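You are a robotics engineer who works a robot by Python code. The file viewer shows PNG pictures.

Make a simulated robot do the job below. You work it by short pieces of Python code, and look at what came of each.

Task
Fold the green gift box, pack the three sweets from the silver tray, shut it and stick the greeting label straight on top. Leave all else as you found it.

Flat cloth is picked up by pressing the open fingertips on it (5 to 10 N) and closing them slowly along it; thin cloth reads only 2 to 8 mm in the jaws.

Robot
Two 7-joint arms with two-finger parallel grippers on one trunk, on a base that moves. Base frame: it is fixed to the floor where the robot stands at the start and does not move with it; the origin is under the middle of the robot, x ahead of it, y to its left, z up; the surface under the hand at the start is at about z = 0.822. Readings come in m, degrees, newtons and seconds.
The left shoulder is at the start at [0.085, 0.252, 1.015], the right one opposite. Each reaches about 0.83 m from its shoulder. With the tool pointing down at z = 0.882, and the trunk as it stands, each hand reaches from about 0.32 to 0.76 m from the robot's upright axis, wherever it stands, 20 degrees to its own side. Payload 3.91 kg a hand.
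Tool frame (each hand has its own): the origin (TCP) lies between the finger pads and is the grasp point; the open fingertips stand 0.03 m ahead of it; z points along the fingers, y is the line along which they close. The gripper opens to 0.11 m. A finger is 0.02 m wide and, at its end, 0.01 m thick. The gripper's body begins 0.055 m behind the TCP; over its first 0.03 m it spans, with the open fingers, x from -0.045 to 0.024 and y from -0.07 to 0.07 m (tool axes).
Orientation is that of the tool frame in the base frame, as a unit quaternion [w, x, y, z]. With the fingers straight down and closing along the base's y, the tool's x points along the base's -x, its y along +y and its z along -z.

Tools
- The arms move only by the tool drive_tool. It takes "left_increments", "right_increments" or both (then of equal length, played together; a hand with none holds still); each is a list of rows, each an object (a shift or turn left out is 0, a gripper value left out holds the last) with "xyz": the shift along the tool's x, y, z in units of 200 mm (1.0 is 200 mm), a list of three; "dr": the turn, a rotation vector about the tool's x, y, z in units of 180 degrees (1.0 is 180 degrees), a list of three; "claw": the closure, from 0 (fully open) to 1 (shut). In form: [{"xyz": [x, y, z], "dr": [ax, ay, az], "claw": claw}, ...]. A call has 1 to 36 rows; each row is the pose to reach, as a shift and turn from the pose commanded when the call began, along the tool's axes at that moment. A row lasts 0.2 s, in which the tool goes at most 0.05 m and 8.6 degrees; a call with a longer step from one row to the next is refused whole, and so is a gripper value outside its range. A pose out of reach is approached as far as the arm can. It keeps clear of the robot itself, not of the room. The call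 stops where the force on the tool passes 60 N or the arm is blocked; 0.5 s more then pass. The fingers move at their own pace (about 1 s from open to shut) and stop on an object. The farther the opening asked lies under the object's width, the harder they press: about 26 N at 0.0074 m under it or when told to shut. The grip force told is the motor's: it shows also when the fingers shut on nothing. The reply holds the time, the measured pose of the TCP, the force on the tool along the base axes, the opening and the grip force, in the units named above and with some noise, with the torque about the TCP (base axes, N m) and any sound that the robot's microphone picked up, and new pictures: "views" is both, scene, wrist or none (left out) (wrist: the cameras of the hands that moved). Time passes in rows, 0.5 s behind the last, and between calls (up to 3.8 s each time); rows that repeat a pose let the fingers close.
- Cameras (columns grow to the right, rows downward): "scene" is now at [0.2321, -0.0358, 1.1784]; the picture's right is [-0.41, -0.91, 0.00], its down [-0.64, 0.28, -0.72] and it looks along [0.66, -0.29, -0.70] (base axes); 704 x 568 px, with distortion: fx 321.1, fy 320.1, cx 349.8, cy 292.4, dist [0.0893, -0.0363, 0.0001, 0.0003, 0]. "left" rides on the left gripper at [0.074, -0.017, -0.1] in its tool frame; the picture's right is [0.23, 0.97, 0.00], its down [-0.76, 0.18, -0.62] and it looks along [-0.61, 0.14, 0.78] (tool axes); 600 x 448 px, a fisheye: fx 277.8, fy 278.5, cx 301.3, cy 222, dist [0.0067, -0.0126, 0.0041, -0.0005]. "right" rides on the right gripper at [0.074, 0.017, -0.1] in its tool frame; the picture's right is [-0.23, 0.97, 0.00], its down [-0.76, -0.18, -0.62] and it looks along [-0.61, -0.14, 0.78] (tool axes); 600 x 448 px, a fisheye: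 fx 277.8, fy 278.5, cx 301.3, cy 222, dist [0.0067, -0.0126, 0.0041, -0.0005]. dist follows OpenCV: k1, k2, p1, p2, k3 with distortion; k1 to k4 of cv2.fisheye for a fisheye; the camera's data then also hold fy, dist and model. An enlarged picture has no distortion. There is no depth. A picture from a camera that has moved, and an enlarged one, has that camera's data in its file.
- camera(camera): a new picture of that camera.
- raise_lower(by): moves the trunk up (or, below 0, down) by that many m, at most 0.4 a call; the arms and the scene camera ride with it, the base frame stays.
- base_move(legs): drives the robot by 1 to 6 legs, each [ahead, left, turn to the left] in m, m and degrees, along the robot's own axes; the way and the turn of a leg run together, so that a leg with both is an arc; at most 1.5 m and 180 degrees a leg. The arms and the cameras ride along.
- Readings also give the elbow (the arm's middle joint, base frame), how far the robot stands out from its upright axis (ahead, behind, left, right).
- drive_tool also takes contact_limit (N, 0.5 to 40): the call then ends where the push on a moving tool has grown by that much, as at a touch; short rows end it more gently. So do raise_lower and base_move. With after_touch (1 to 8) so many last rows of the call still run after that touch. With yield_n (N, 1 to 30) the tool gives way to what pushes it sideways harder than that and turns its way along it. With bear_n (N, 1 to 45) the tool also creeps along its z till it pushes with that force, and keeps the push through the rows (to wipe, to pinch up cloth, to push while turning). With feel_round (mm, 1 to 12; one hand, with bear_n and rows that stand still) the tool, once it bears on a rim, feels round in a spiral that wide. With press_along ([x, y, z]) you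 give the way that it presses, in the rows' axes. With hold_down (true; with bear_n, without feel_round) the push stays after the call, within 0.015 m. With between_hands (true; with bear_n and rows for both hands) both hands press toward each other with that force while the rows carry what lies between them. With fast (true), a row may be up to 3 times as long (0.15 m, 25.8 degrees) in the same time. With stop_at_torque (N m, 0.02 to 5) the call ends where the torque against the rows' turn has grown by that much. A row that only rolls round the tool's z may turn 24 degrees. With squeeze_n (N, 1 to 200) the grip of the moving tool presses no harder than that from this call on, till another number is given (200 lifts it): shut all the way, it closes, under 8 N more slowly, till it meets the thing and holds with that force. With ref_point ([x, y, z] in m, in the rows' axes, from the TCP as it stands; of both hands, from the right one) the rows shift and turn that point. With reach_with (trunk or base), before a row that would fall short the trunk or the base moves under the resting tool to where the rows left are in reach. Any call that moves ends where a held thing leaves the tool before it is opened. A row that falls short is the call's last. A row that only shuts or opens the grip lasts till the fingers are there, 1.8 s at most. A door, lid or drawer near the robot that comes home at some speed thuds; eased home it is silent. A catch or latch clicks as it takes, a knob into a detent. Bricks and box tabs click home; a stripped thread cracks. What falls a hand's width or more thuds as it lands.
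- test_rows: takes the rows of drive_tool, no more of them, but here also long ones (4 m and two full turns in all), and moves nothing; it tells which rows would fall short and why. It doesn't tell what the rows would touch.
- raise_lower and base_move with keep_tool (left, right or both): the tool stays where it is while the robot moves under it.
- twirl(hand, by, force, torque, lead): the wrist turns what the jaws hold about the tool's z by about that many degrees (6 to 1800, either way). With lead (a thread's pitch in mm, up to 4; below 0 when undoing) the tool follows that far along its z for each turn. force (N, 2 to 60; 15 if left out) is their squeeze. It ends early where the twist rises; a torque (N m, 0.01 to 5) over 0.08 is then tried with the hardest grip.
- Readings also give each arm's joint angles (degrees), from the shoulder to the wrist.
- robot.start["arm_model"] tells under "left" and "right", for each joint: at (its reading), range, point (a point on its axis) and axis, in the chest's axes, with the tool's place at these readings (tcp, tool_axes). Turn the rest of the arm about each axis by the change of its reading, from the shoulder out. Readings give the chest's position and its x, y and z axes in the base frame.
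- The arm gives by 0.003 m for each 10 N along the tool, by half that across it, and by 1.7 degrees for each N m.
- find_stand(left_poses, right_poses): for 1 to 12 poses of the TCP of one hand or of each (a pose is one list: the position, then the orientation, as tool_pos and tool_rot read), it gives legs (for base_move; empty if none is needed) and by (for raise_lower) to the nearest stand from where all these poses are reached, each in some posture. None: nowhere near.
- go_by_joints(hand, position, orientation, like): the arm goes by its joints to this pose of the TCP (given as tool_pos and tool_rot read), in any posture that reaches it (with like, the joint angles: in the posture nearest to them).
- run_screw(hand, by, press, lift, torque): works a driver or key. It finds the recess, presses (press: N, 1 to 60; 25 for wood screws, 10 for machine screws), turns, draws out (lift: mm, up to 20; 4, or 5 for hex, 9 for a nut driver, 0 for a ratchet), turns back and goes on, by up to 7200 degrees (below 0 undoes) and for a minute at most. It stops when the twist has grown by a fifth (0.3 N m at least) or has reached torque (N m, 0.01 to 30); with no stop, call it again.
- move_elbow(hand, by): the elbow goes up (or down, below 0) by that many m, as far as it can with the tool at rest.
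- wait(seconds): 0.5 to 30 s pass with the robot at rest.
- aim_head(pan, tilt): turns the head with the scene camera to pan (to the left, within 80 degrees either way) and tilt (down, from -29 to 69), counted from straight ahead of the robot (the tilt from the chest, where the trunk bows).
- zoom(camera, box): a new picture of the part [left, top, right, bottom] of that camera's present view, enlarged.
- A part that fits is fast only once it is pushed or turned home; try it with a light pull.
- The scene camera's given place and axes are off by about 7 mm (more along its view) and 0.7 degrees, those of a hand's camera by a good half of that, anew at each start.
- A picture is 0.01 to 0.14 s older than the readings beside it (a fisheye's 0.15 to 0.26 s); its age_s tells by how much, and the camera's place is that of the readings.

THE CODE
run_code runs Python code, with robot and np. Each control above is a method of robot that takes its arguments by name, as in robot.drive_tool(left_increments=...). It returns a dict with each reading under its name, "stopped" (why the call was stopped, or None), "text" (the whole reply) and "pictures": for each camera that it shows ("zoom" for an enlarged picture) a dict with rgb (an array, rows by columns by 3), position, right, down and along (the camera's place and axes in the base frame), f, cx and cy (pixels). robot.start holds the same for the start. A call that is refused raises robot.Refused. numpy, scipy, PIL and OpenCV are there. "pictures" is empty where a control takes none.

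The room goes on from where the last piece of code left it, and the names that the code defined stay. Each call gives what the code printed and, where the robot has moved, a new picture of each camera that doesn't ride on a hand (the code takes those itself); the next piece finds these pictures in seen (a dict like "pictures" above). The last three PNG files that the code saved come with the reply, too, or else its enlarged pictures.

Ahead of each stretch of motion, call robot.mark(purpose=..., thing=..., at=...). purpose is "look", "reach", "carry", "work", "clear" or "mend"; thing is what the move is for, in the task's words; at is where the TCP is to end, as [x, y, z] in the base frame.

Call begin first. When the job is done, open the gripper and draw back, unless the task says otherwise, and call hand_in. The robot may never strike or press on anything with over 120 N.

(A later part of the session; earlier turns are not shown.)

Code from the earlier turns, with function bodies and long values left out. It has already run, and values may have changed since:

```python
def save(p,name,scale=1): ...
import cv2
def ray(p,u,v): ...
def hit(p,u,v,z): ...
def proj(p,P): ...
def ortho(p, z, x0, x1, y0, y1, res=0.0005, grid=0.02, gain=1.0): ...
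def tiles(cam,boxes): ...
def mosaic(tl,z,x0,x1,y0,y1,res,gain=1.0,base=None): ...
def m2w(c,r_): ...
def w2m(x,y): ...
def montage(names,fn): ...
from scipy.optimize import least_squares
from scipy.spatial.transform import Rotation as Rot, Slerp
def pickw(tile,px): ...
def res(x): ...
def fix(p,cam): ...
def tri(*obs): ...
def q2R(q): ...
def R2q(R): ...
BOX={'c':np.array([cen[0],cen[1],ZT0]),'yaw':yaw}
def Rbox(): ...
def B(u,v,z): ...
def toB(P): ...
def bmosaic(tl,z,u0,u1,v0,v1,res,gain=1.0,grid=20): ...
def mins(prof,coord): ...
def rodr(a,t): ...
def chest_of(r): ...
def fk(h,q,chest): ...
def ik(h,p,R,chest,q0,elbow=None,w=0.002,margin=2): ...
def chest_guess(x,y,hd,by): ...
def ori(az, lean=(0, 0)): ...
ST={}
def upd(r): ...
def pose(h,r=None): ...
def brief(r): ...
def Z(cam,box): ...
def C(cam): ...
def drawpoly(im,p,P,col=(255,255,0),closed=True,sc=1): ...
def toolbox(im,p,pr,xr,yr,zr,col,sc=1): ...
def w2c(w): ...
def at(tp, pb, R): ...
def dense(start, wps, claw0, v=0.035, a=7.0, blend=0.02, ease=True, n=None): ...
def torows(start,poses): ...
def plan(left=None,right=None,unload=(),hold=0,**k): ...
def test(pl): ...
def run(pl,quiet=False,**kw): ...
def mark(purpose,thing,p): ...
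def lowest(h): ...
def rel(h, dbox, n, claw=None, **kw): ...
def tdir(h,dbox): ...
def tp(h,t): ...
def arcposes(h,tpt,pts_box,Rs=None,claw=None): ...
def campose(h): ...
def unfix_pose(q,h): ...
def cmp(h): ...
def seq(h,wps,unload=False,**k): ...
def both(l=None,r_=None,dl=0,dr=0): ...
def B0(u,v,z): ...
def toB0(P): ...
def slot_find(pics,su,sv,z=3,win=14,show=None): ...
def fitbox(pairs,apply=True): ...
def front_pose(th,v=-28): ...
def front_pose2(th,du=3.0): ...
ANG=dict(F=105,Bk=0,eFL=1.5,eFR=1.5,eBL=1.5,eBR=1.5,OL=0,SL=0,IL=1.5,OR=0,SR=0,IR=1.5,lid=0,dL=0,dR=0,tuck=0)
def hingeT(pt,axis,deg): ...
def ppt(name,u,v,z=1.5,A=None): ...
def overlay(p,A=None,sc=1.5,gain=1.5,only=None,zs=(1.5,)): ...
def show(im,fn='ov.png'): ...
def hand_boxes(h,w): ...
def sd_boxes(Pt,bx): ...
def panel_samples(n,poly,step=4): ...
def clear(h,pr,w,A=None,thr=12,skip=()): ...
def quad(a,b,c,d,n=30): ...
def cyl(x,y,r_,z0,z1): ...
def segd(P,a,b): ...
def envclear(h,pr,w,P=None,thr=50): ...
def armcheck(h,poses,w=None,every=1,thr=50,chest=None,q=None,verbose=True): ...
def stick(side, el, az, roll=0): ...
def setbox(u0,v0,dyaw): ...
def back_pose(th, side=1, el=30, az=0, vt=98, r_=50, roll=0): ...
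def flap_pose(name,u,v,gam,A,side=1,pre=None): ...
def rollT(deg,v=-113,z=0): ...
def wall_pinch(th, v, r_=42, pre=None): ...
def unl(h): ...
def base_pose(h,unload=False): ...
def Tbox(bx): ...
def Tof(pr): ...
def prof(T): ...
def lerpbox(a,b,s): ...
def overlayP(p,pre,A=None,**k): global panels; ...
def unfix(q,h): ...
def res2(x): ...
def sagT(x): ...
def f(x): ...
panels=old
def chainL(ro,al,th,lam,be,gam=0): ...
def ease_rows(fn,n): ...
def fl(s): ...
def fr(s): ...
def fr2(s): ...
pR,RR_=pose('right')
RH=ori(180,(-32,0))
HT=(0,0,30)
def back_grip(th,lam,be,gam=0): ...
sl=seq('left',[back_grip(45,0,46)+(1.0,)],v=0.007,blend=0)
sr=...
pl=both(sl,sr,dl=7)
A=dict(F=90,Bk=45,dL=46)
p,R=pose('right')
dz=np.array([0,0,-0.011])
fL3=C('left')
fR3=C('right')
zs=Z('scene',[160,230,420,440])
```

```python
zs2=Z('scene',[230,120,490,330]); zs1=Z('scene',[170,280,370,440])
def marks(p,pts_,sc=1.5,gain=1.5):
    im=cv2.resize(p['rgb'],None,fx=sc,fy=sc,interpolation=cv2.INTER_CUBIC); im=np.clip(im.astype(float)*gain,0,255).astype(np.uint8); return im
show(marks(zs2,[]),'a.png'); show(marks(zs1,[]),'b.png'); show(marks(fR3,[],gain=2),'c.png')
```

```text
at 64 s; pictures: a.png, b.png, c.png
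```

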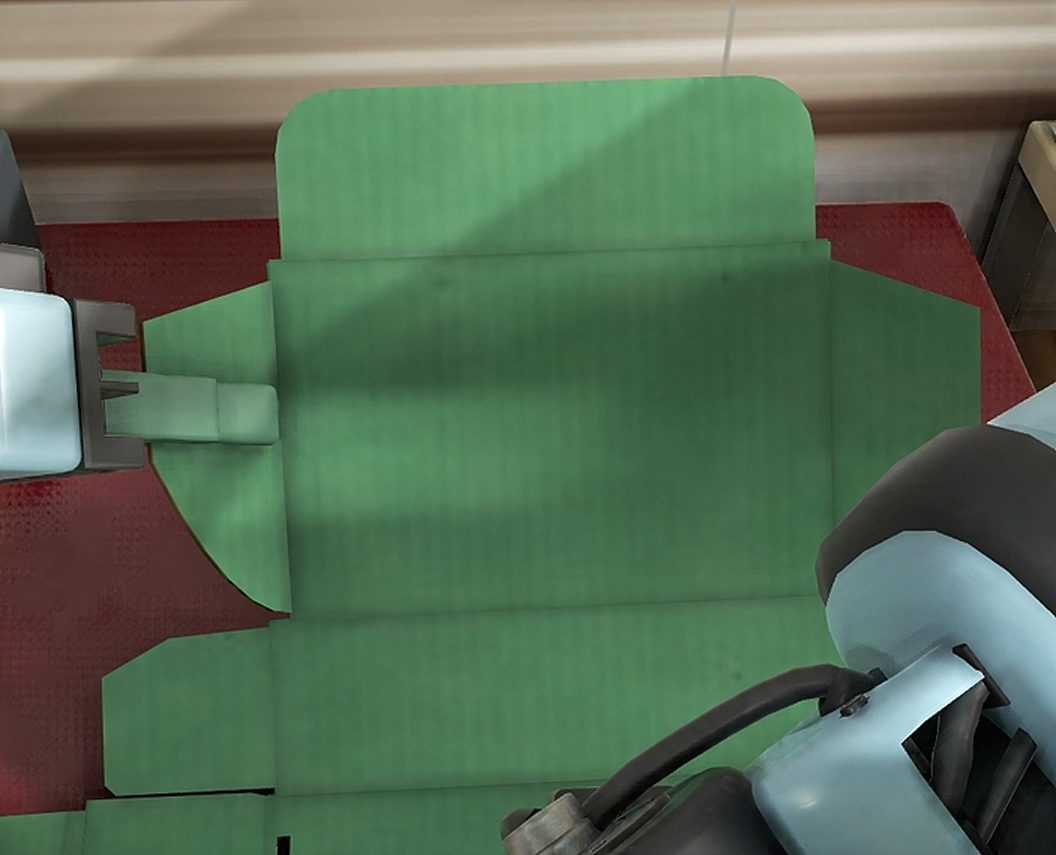

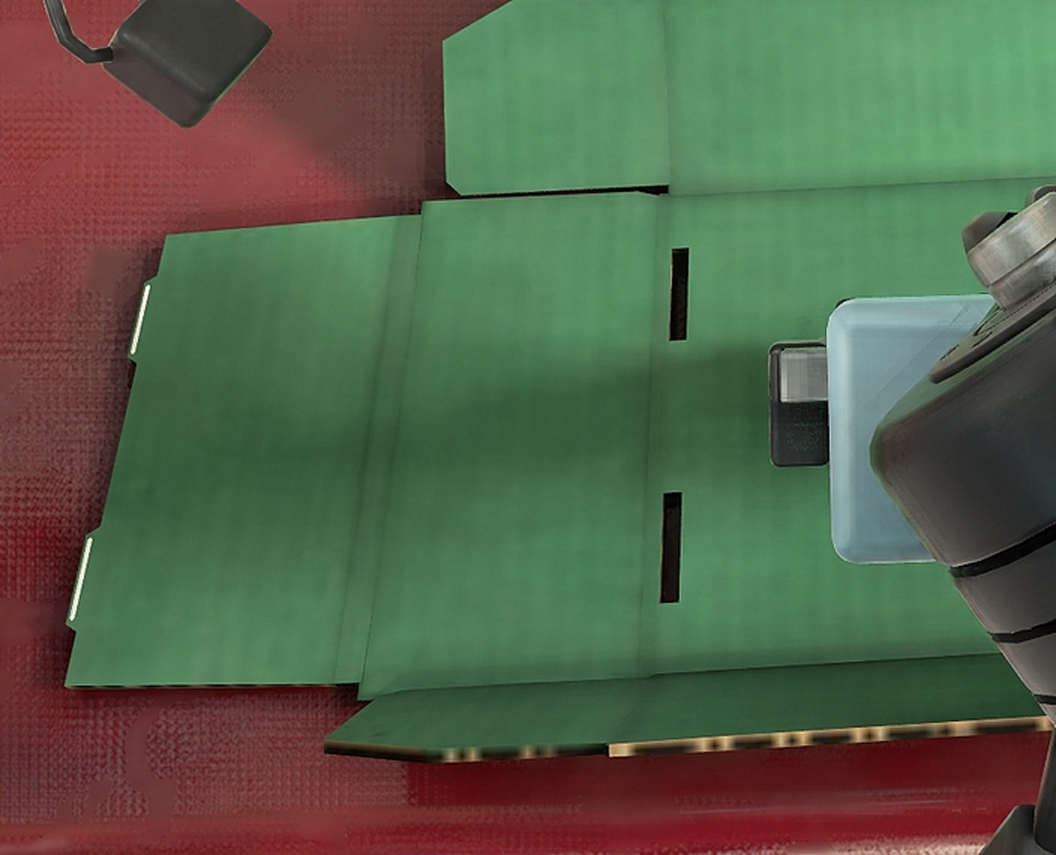

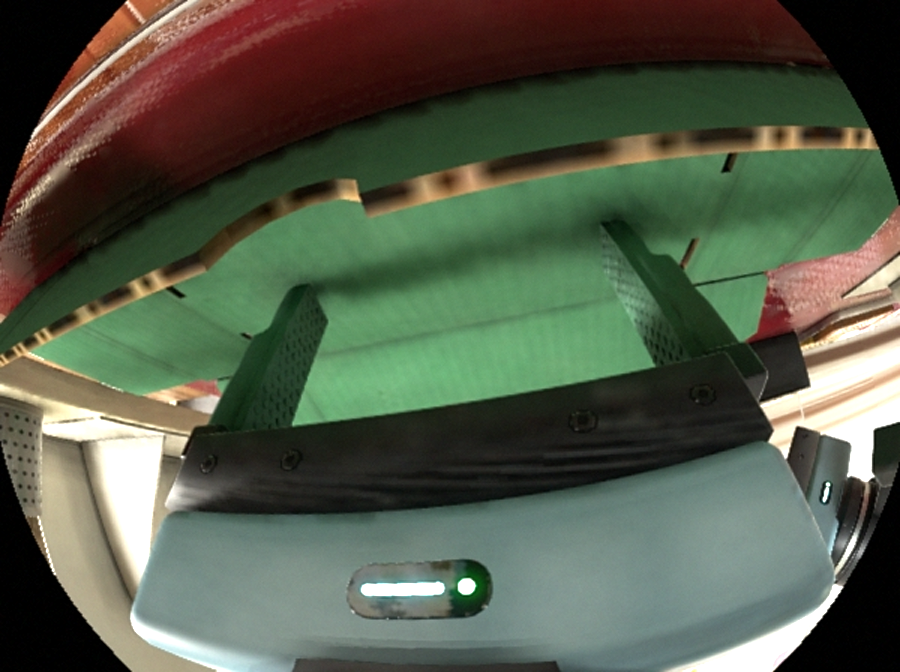

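```python
def fitmodel(pk,free,A0=None,sc=1.5,prior=None,verbose=True):
    # pk: (picture, panel, (u,v,z), pixel in the sc-times picture); free: names of du,dv,yaw,al,ro and hinge angles
    A0={**ANG,**(A0 or {})}; base={'du':0,'dv':0,'yaw':0,'al':0,'ro':0}
    x0=np.array([base[k] if k in base else A0[k] for k in free],float)
    def build(x):
        d={**base,**A0,**dict(zip(free,x))}
        T=np.eye(4); T[:3,:3]=Rot.from_euler('z',d['yaw'],degrees=True).as_matrix(); T[:3,3]=[d['du'],d['dv'],0]
        return d,T@rollT(d['ro'],-113)@hingeT((-67,0),(0,-1,0),d['al'])
    def f(x):
        d,T=build(x); Pn=panels({k:d[k] for k in ANG}); out=[]
        for p,n,q,px in pk: out+=list((proj(p,B(*(T@Pn[n][0]@np.array(list(q)+[1.]))[:3]))[0]-((np.array(px)+0.5)/sc-0.5))/p['f']*np.linalg.norm(B(*q)-p['position'])*1000)
        return np.r_[out,(x-x0)*0.02]
    s=least_squares(f,x0); d,T=build(s.x)
    if verbose: print({k:round(float(d[k]),1) for k in free},'max res mm',np.abs(s.fun).max().round(1))
    return d,T
pk=[(zs1,'base',(49.1,107,3),(681,248)),(zs1,'base',(21.4,107,3),(678,340)),(zs1,'base',(-21.4,107,3),(673,492)),(zs1,'base',(-49.1,107,3),(669,602)),
    (zs1,'OL',(68.5,179.5,3),(423,201)),(zs1,'OL',(-68.5,179.5,3),(358,699)),(zs1,'F',(-132,110.7,3),(609,743)),(zs1,'F',(-132,110.7,0),(609,757)),
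    (zs2,'Bk',(132,110.7,3),(270,620)),(zs2,'lid',(264,104,3),(268,261)),(zs2,'lid',(264,-104,3),(829,239)),(zs2,'dR',(237,-158.5,3),(980,308)),(zs2,'dL',(237,158.5,3),(144,322)),(zs2,'eBL',(114,172.5,3),(103,677)),
    (fR3,'F',(-132,11,3),(368,217)),(fR3,'F',(-132,-11,3),(205,272)),(fR3,'base',(-21.4,107,3),(727,171))]
d,T=fitmodel(pk,['du','dv','yaw','al','ro','F','Bk','lid','dL'],dict(F=60,Bk=45,dL=46))
Tl=Tbox(BOX)@T@panels({k:d[k] for k in ANG})['dL'][0]; GL=np.linalg.inv(Tl)@Tof(pose('left')); print(GL.round(3))
```

```text
{'du': -6.8, 'dv': -8.1, 'yaw': 1.5, 'al': 2.7, 'ro': 0.1, 'F': 62.7, 'Bk': 27.3, 'lid': 14.0, 'dL': 43.5} max res mm 1.4
[[ -1.      0.012   0.004 206.003]
 [ -0.003   0.028  -1.    144.343]
 [ -0.012  -1.     -0.028   4.473]
 [  0.      0.      0.      1.   ]]
at 64 s; pictures: none, as the robot has not moved
```

```python
BOX['c']=B(d['du'],d['dv'],0); BOX['yaw']+=np.radians(d['yaw']); ANG['F']=63
def back_grip(th,lam,be,u=205.5): return flap_pose('dL',u,143,0,dict(Bk=th,lid=lam,dL=be))
P1=[(42,8,45),(55,3,42),(70,0,35),(85,-4,27),(100,-8,17),(112,-12,8)]
P2=[(122,-14,-3),(132,-16,-14),(142,-18,-25),(152,-22,-33),(161,-28,-36)]
sl=seq('left',[back_grip(*x)+(1.0,0.022) for x in P1],unload=True,blend=0.0,a=7)
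pl=both(sl,None); test(pl); q=armcheck('left',pl[1]['left'],every=3,thr=90)
for x in P1+P2:
    pr=back_grip(*x); A=dict(Bk=x[0],lid=x[1],dL=x[2]); q,e,er,P=ik('left',*pr,chest_of(ST['r']),q) if x in P2 else (q,0,0,None)
    print(x,toB(pr[0]).round(0),q.round(0),round(e,4),P[3].round(2) if P is not None else '',envclear('left',pr,3,P,60),clear('left',pr,3,A,25,skip=('dL','lid')),'R',clear('right',at(HT,(4,5,8.3),RH),110,A,25,skip=('base',)) if x in P1 else '')
```

```text
11 rows: every row is in reach
0 [101.  42. -75. 111.  62. -36.  48.] err 0.000 0.0 el [0.4  0.21 1.  ] {'card:fore': 66}
3 [ 92.  49. -72. 121.  46. -21.  45.] err 0.000 0.0 el [0.36 0.24 0.98] {'card:wjoint': 87}
6 [ 99.  55. -87. 122.  41.   4.  36.] err 0.000 0.0 el [0.34 0.26 1.01] {'card:wjoint': 69}
9 [ 110.   55. -102.  118.   25.   24.   38.] err 0.000 0.0 el [0.35 0.26 1.04] {'card:wjoint': 43}
10 [ 110.   55. -103.  117.   24.   27.   38.] err 0.000 0.0 el [0.35 0.26 1.04] {'card:wjoint': 40}
(42, 8, 45) [141. 131. 120.] [ 110.   55. -103.  117.   24.   27.   38.] 0  {} {} R {'F:cam': 23.4, 'table:f-': 3.0}
(55, 3, 42) [120. 133. 131.] [ 110.   55. -103.  117.   24.   27.   38.] 0  {} {} R {'F:cam': 23.4, 'table:f-': 3.0}
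(70, 0, 35) [ 93. 136. 140.] [ 110.   55. -103.  117.   24.   27.   38.] 0  {} {} R {'F:cam': 23.4, 'table:f-': 3.0}
(85, -4, 27) [ 66. 139. 142.] [ 110.   55. -103.  117.   24.   27.   38.] 0  {} {} R {'F:cam': 23.4, 'table:f-': 3.0}
(100, -8, 17) [ 41. 141. 139.] [ 110.   55. -103.  117.   24.   27.   38.] 0  {'card:wjoint': 57} {} R {'F:cam': 23.4, 'table:f-': 3.0}
(112, -12, 8) [ 24. 143. 133.] [ 110.   55. -103.  117.   24.   27.   38.] 0  {'card:wjoint': 40} {'IL:cam': 23.6} R {'F:cam': 23.4, 'table:f-': 3.0}
(122, -14, -3) [ 12. 143. 127.] [ 116.   52. -109.  112.   14.   38.   41.] 0.0 [0.37 0.25 1.06] {'card:wjoint': 22} {'IL:cam': 19.9, 'table:cam': 24.4} R 
(132, -16, -14) [  0. 142. 120.] [ 121.   48. -112.  109.    5.   46.   41.] 0.0 [0.38 0.23 1.08] {'card:wjoint': 15} {'IL:cam': 21.7} R 
(142, -18, -25) [-11. 139. 112.] [ 125.   44. -116.  107.   -3.   51.   41.] 0.0 [0.4  0.22 1.1 ] {'card:wjoint': 23} {} R 
(152, -22, -33) [-21. 136. 102.] [ 129.   41. -118.  106.   -9.   52.   41.] 0.0 [0.41 0.21 1.11] {'card:wjoint': 37} {} R 
(161, -28, -36) [-27. 135.  93.] [ 130.   40. -119.  107.  -12.   51.   40.] 0.0 [0.41 0.2  1.12] {'card:wjoint': 45} {} R
at 64 s; pictures: scene
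```

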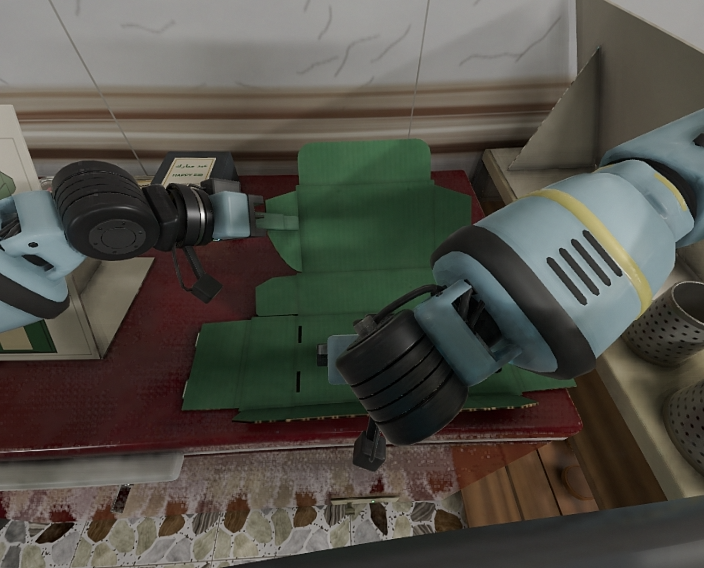

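```python
mark("work","back wall of the green gift box",sl[1][-1][0])
r=run(pl); print(lowest('right'))
A=dict(Bk=112,lid=-12,dL=8); fS=C('scene'); fL3=C('left'); fR3=C('right'); zs=Z('scene',[150,170,520,440])
show(overlay(zs,A)); show(np.hstack([overlay(fL3,A,sc=1.2),overlay(fR3,A,sc=1.2)]),'w.png')
```

```text
t 66.3 stopped: None
left box [ 28.4 144.7 138.1] F [ 5.8  1.1 -6.6] M [-0.03 -0.35  0.23] w 0.0025 26.6 q [ 114.   54. -105.  117.   28.   27.   35.] el [0.35 0.26 1.05]
right box [-15.2   6.6  33.3] F [-4.4 -0.2 28.2] M [-0.1  -0.1   0.54] w 0.1094 0.1 q [ 129.   20. -112.  135.   54.  -88.  123.] el [ 0.46 -0.59  1.12]
["left joints allow a turn about the tool's z of: [290.0, -160.0]"]
2.555032748535635
at 66 s; pictures: scene, ov.png, w.png
```

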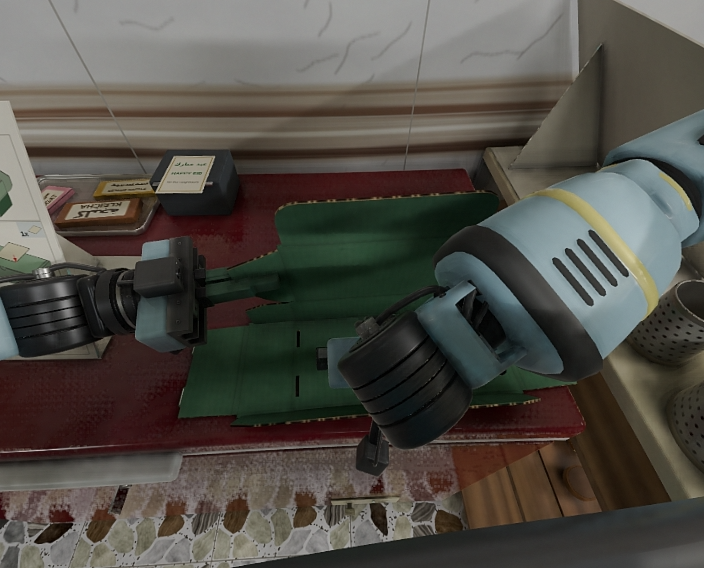

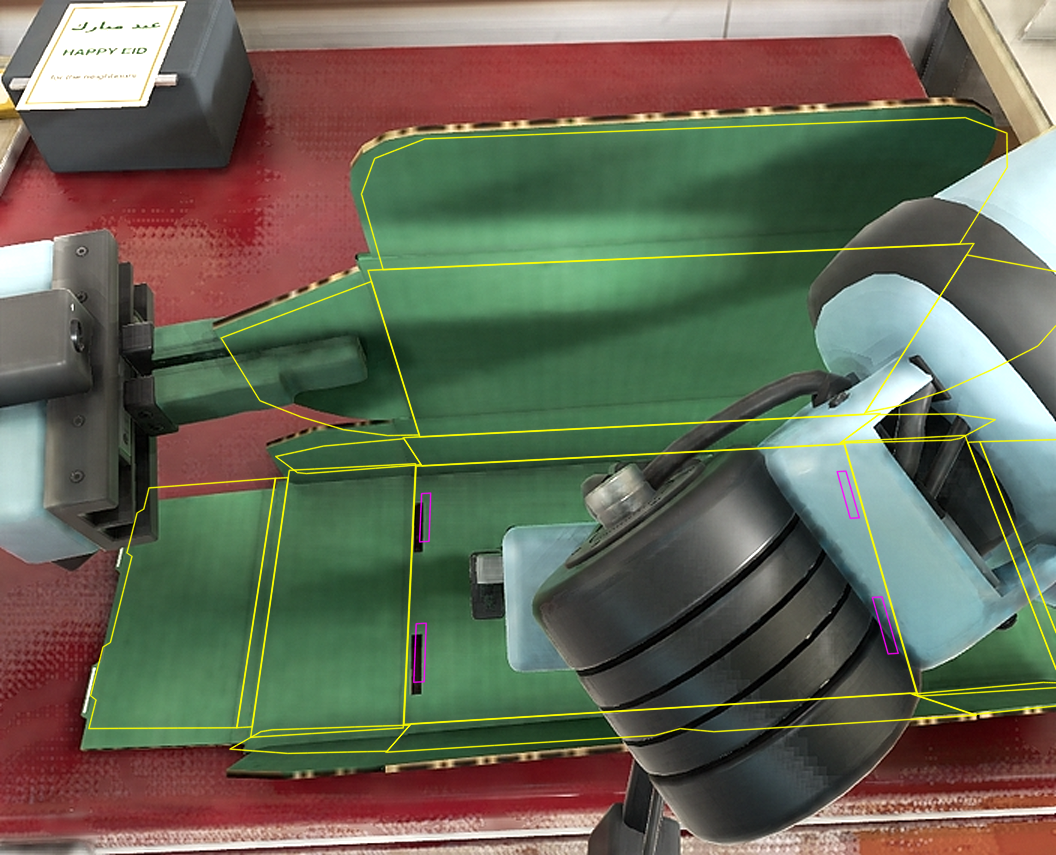

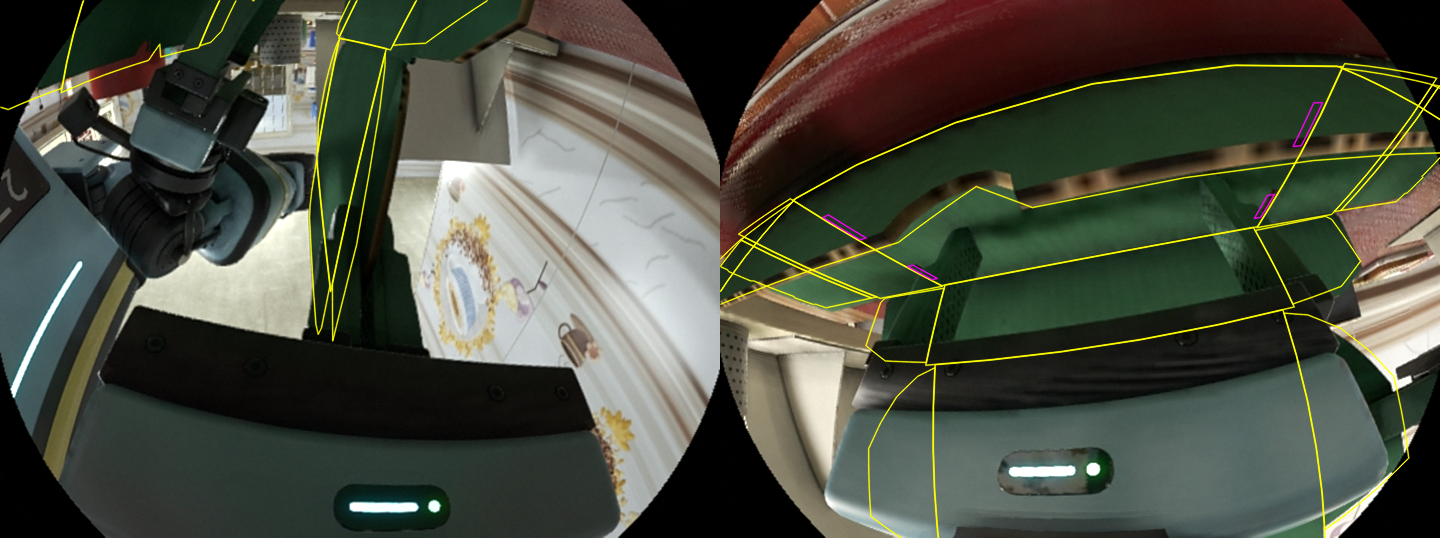

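```python
pk=[(zs,'base',(21.4,107,3),(418,551)),(zs,'base',(-21.4,107,3),(417,634)),(zs,'base',(-49.1,107,3),(416,694)),(zs,'IL',(-61,248.5,3),(81,747)),(zs,'F',(-132,110.7,1.5),(386,770)),(zs,'eFL',(-114,172.5,1.5),(228,772)),
    (zs,'lid',(264,104,3),(357,256)),(zs,'dL',(237,158.5,3),(217,329)),(zs,'eBL',(114,172.5,3),(268,447)),(zs,'tuck',(323,76,3),(410,134)),(zs,'tuck',(323,-76,3),(962,105)),
    (fR3,'F',(-132,11,3),(370,240)),(fR3,'F',(-132,-11,3),(205,292))]
show(marks(fR3,[],gain=2),'c.png'); show(marks(fL3,[],gain=2),'d.png')
d,T=fitmodel(pk[:-2],['du','dv','yaw','F','Bk','lid','dL'],dict(F=60,Bk=112,lid=-12,dL=8))
Tl=Tbox(BOX)@T@panels({k:d[k] for k in ANG})['dL'][0]; GL=np.linalg.inv(Tl)@Tof(pose('left')); print(GL.round(3))
```

```text
{'du': -3.9, 'dv': 1.5, 'yaw': 1.0, 'F': 61.9, 'Bk': 97.2, 'lid': 5.7, 'dL': 8.9} max res mm 4.9
[[ -0.999  -0.035  -0.003 207.656]
 [  0.003  -0.018  -1.    143.175]
 [  0.035  -0.999   0.019   2.422]
 [  0.      0.      0.      1.   ]]
at 66 s; pictures: c.png, d.png
```

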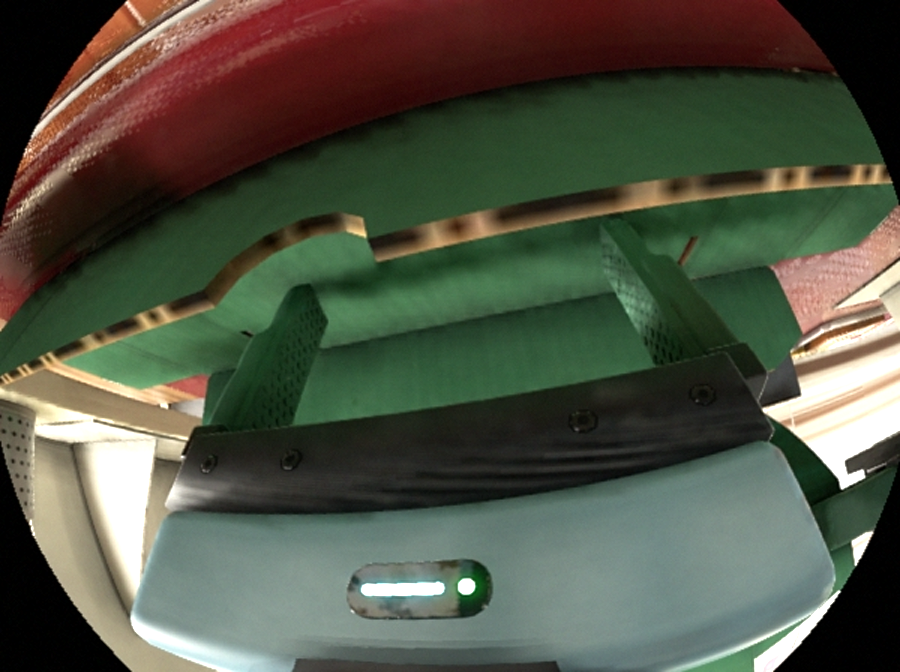

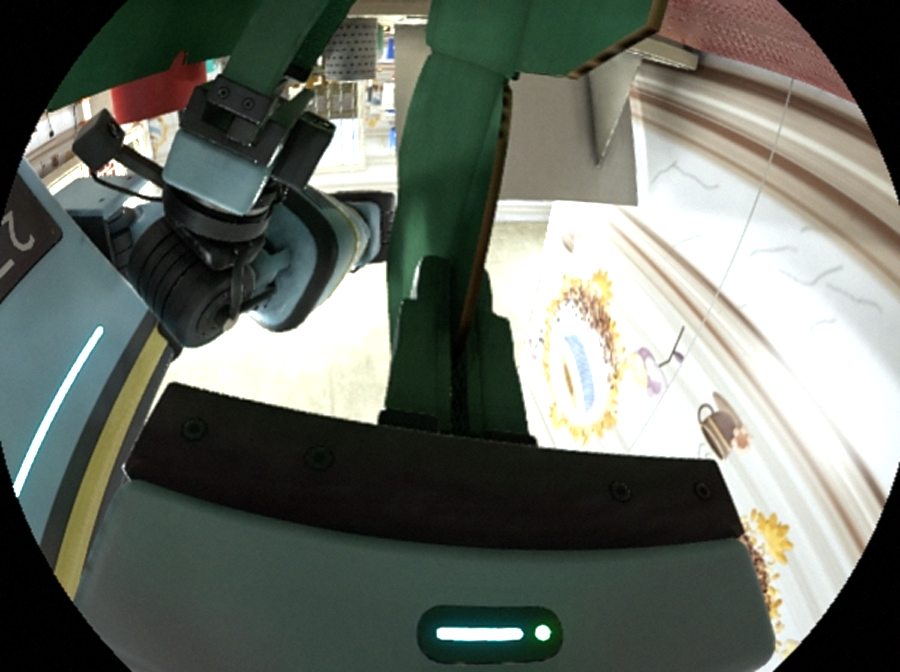

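```python
BOX['c']=B(d['du'],d['dv'],0); BOX['yaw']+=np.radians(d['yaw']); ANG['F']=62
def unl(h,c=0.0005):
    p,R=pose(h); F=np.array(ST['r'][h+'_contact_force']); M=np.array(ST['r'][h+'_moment'])
    return p-F*c, Rot.from_rotvec(-M*np.radians(1.7)).as_matrix()@R
sl=seq('left',[back_grip(110,-8,8,204)+(1.0,0.008),back_grip(122,-18,5,203)+(1.0,0.008)],unload=True,blend=0.0,a=5)
pl=both(sl,None); armcheck('left',pl[1]['left'],every=3,thr=90); print(toB(sl[0][0]),toB(sl[1][-1][0]))
mark("work","back wall of the green gift box",sl[1][-1][0])
r=run(pl)
A=dict(Bk=120,lid=-14,dL=5); fS=C('scene'); fL3=C('left'); zs=Z('scene',[150,170,520,440])
show(overlay(zs,A)); show(overlay(fL3,A,gain=2),'w.png')
```

```text
0 [ 114.   55. -105.  119.   28.   26.   35.] err 0.000 0.0 el [0.35 0.26 1.05] {'card:wjoint': 44}
3 [ 112.   56. -106.  119.   25.   27.   32.] err 0.000 0.0 el [0.35 0.26 1.04] {'card:wjoint': 45}
4 [ 112.   56. -107.  119.   25.   28.   32.] err 0.000 0.0 el [0.35 0.26 1.04] {'card:wjoint': 45}
[ 31.9171 142.0448 141.4   ] [ 11.9538 142.8459 124.6602]
t 67.8 stopped: None
left box [ 12.9 142.4 129.4] F [ 4.1  2.1 14.5] M [ 0.25 -0.17  0.45] w 0.0025 26.2 q [ 113.   56. -106.  119.   24.   28.   32.] el [0.35 0.26 1.04]
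right box [-11.3   5.3  33.2] F [-0.7  0.5 26. ] M [-0.03 -0.2   0.54] w 0.1094 0.0 q [ 129.   20. -112.  135.   54.  -88.  123.] el [ 0.46 -0.59  1.12]
["left joints allow a turn about the tool's z of: [280.0, -170.0]"]
at 68 s; pictures: scene, ov.png, w.png
```

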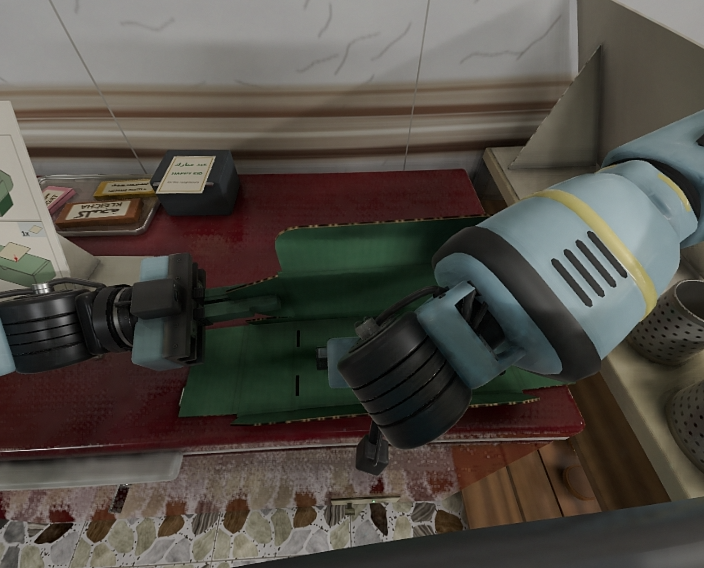

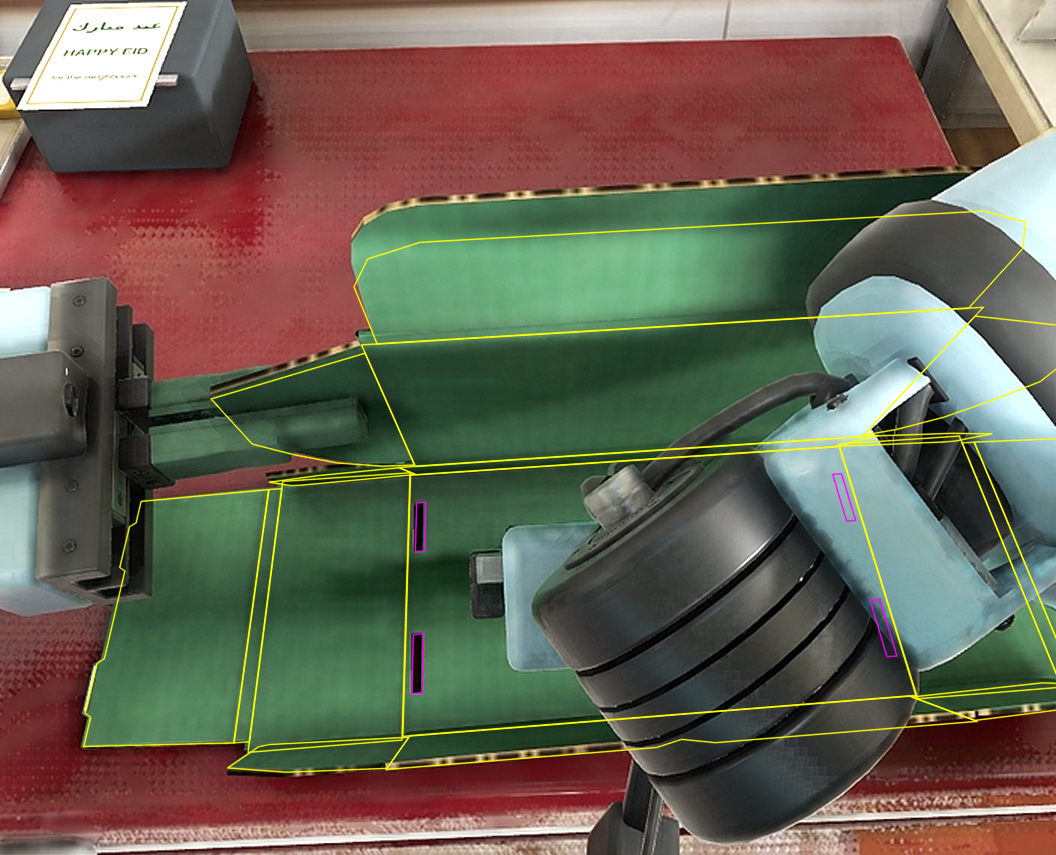

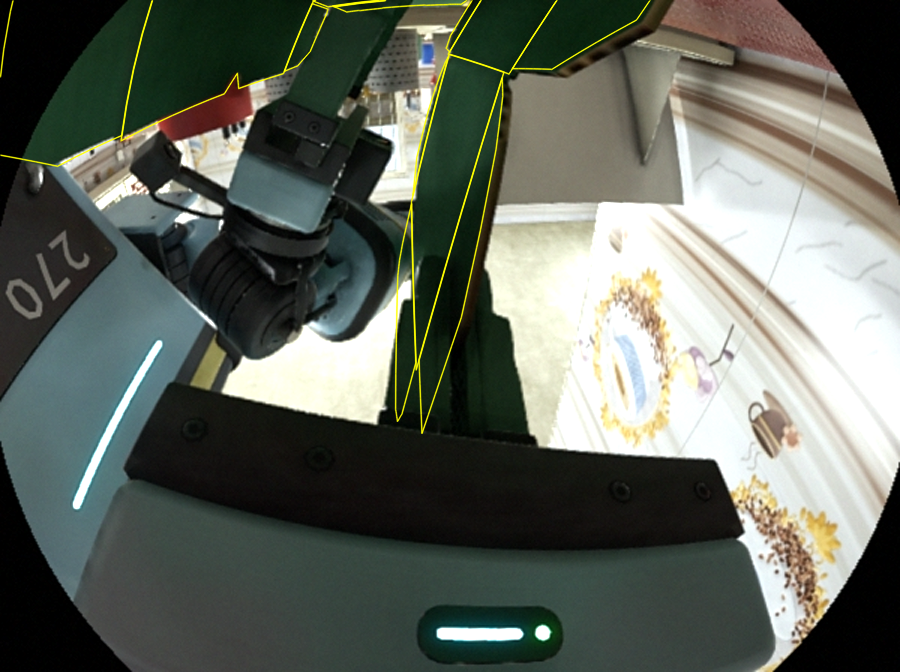

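```python
pR,RR_=pose('right')
sr=seq('right',[(pR+Rbox()@np.array([-0.012,0,0.022]),RR_,None,0.015),at(HT,(-48,0,78),ori(180,(-28,0)))+(w2c(60),0.025),at(HT,(-85,-60,98),ori(180,(-15,0)))+(w2c(30),0.035),at(HT,(-105,-170,105),ori(180,(-3,0)))+(1.0,0.035)],unload=True,blend=0.012)
pl=both(None,sr); test(pl); armcheck('right',pl[1]['right'],every=2,thr=90)
A=dict(Bk=116,lid=-12,dL=5)
for i,x in enumerate(pl[1]['right']): print(i,round(110*(1-x[2])),toB(x[0]).round(0),clear('right',x,max(3,110*(1-x[2])),A,thr=25))
```

```text
12 rows: right hand would fall short: row 7, 8, 9, 10, 11, 12 (row 7: joint 4 at its end (1 is at the shoulder); short by 0.024 m and 4.0 degrees; the last pose is in reach with the trunk moved by -0.1 m; with reach_with the robot looks for a place from which the rows are in reach)
0 [ 128.   20. -112.  135.   53.  -89.  124.] err 0.000 0.0 el [ 0.46 -0.59  1.11] {'card2:elbow': 43}
2 [ 131.   20. -109.  138.   58.  -90.  125.] err 0.000 0.0 el [ 0.46 -0.59  1.13] {'card2:elbow': 45}
4 [ 135.   21. -102.  142.   68.  -92.  125.] err 0.000 0.0 el [ 0.45 -0.59  1.15] {'card2:elbow': 50}
6 [135.  29. -94. 142.  86. -92. 116.] err 0.012 3.4 el [ 0.43 -0.63  1.16] {'card2:elbow': 37}
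8 [ 124.   43.  -79.  142.   98. -100.  102.] err 0.022 6.0 el [ 0.4  -0.71  1.11] {'card2:elbow': 48, 'cups:elbow': 74}
10 [ 106.   55.  -57.  142.  103. -110.   90.] err 0.024 6.2 el [ 0.34 -0.76  1.05] {'cups:elbow': -5}
11 [ 100.   56.  -51.  142.  104. -113.   88.] err 0.023 6.0 el [ 0.33 -0.76  1.03] {'cups:elbow': -20}
0 110 [-13.   5.  27.] {'base:f+': -4.7, 'F:cam': 18.7, 'table:f-': -3.8}
1 110 [-18.   5.  41.] {'base:f-': 6.8, 'table:f-': 9.8}
2 110 [-24.   5.  55.] {'base:f+': 20.9, 'table:f-': 23.9}
3 93 [-37.   3.  72.] {}
4 74 [-52.   1.  91.] {}
5 56 [-66.  -9. 107.] {}
6 42 [-81. -36. 118.] {}
7 28 [-93. -66. 127.] {}
8 19 [-98. -99. 130.] {}
9 10 [-102. -132.  132.] {}
10 3 [-105. -158.  134.] {}
11 0 [-107. -170.  135.] {}
at 68 s; pictures: scene
```

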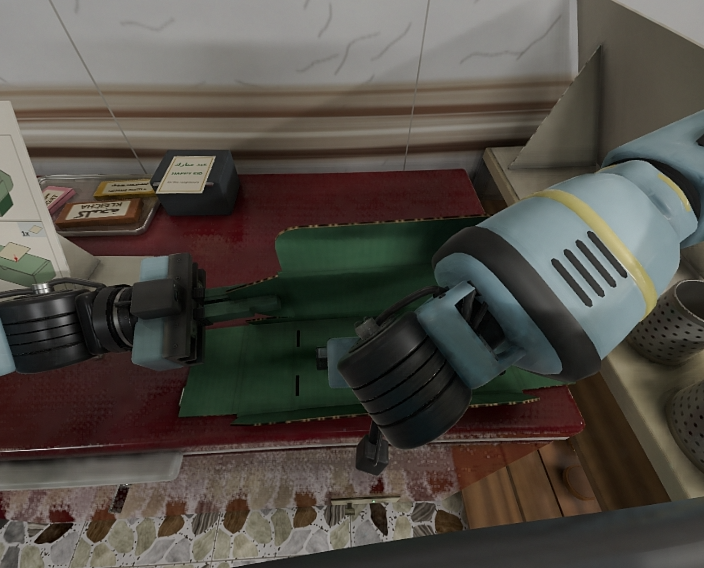

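```python
za=Z('scene',[235,205,355,345]); zl=Z('left',[240,0,460,120]); zr=Z('right',[420,130,560,270])
show(overlay(za,A),'a.png'); show(marks(zl,[],gain=2.5),'b.png'); show(marks(zr,[],gain=2.2),'c.png')
```

```text
at 68 s; pictures: a.png, b.png, c.png
```

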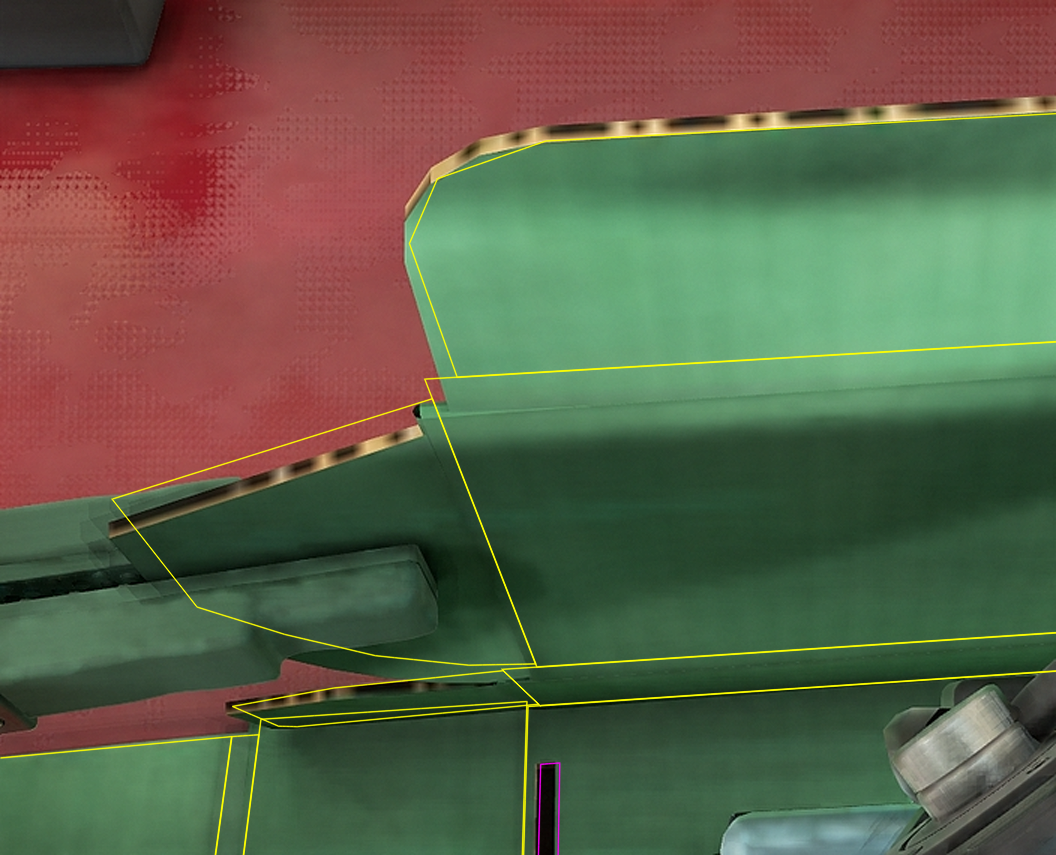

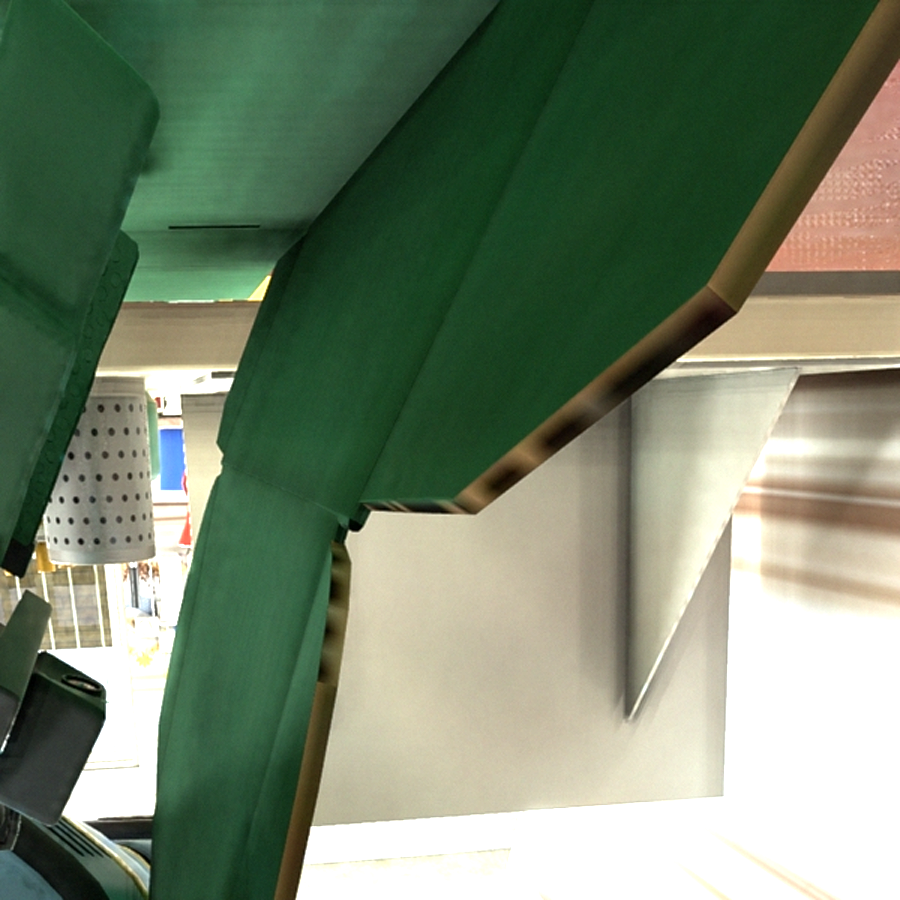

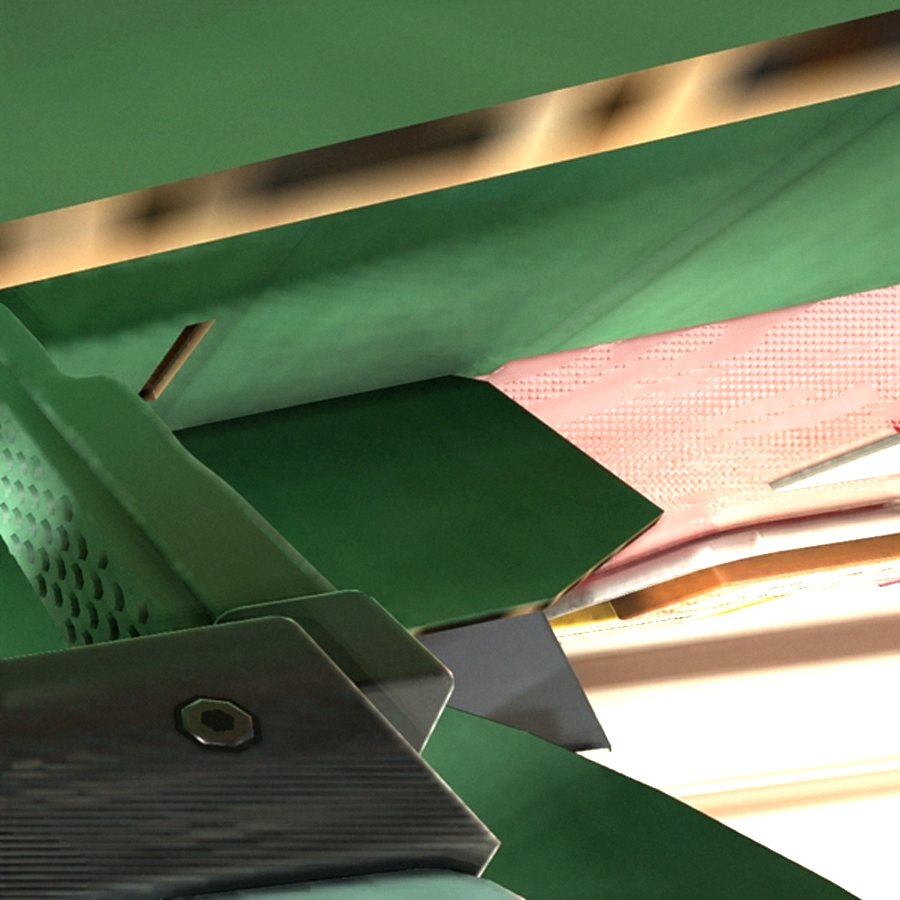

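```python
def crease_moment(r):
    p,R=pose('left',r); pb=toB(p); F=Rbox().T@np.array(r.get('left_mean force',r['left_contact_force'])); M=Rbox().T@np.array(r['left_moment'])
    return round(float(((pb[2]-1.5)*F[0]-(pb[0]-67)*F[2])/1000+M[1]),3),F.round(2),M.round(2),pb.round(1)
mark("work","back wall of the green gift box, hold the crease",pose('left')[0])
for s_ in (2,10):
    r=upd(robot.wait(seconds=s_)); print(r['time_s'],crease_moment(r),np.round(Rbox().T@np.array(r['right_mean force']),2))
```

```text
69.8 (1.07, array([ 3.91,  2.16, 13.7 ]), array([ 0.18, -0.17,  0.38]), array([ 12.8, 142.4, 129.3])) [-0.1   0.12 26.06]
79.8 (1.012, array([ 3.69,  1.83, 12.89]), array([ 0.22, -0.16,  0.39]), array([ 12.7, 142.3, 129.2])) [-0.49  0.23 25.59]
at 80 s; pictures: scene
```

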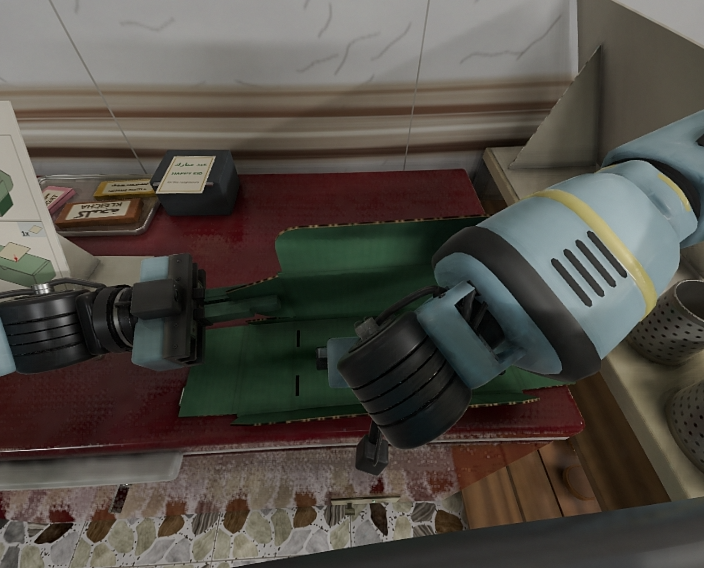

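```python
def unl(h,c=0.00033):
    p,R=pose(h); F=np.array(ST['r'][h+'_contact_force']); M=np.array(ST['r'][h+'_moment'])
    return p-F*c, Rot.from_rotvec(-M*np.radians(1.7)).as_matrix()@R
sl=seq('left',[back_grip(105,-6,14,206)+(1.0,0.012),back_grip(90,0,26,206)+(1.0,0.012)],unload=True,blend=0.0,a=6)
pl=both((sl[0],sl[1]+[sl[1][-1]]*3),None); armcheck('left',pl[1]['left'],every=3,thr=90)
mark("work","back wall of the green gift box",sl[1][-1][0])
r=run(pl); print(crease_moment(r))
A=dict(Bk=90,lid=0,dL=26); fS=C('scene'); fL3=C('left'); zs=Z('scene',[150,120,520,440])
show(overlay(zs,A)); show(overlay(fL3,A,gain=2),'w.png')
```

```text
0 [ 111.   56. -105.  119.   26.   27.   32.] err 0.000 0.0 el [0.35 0.26 1.04] {'card:wjoint': 47}
3 [ 95.  57. -85. 125.  40.   7.  25.] err 0.000 0.0 el [0.33 0.27 1.  ] {'card:wjoint': 75}
6 [ 84.  55. -71. 127.  40.  -2.  26.] err 0.000 0.0 el [0.32 0.26 0.96] {'card:wjoint': 87}
8 [ 84.  55. -71. 127.  40.  -2.  26.] err 0.000 0.0 el [0.32 0.26 0.96] {'card:wjoint': 87}
t 81.6 stopped: None
left box [ 49.  139.7 140.1] F [0.6 0.4 3.8] M [ 0.   -0.06  0.  ] w 0.0024 25.6 q [ 83.  55. -70. 127.  44.  -3.  22.] el [0.32 0.26 0.96]
right box [-11.3   5.2  33.2] F [-1.  -0.3 26. ] M [-0.01 -0.14  0.5 ] w 0.1094 0.1 q [ 129.   20. -112.  135.   54.  -88.  123.] el [ 0.46 -0.59  1.12]
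["left joints allow a turn about the tool's z of: [330.0, -200.0]"]
(0.03, array([ 0.15, -0.07,  3.81]), array([ 0.  , -0.06,  0.  ]), array([ 49. , 139.7, 140.1]))
at 82 s; pictures: scene, ov.png, w.png
```

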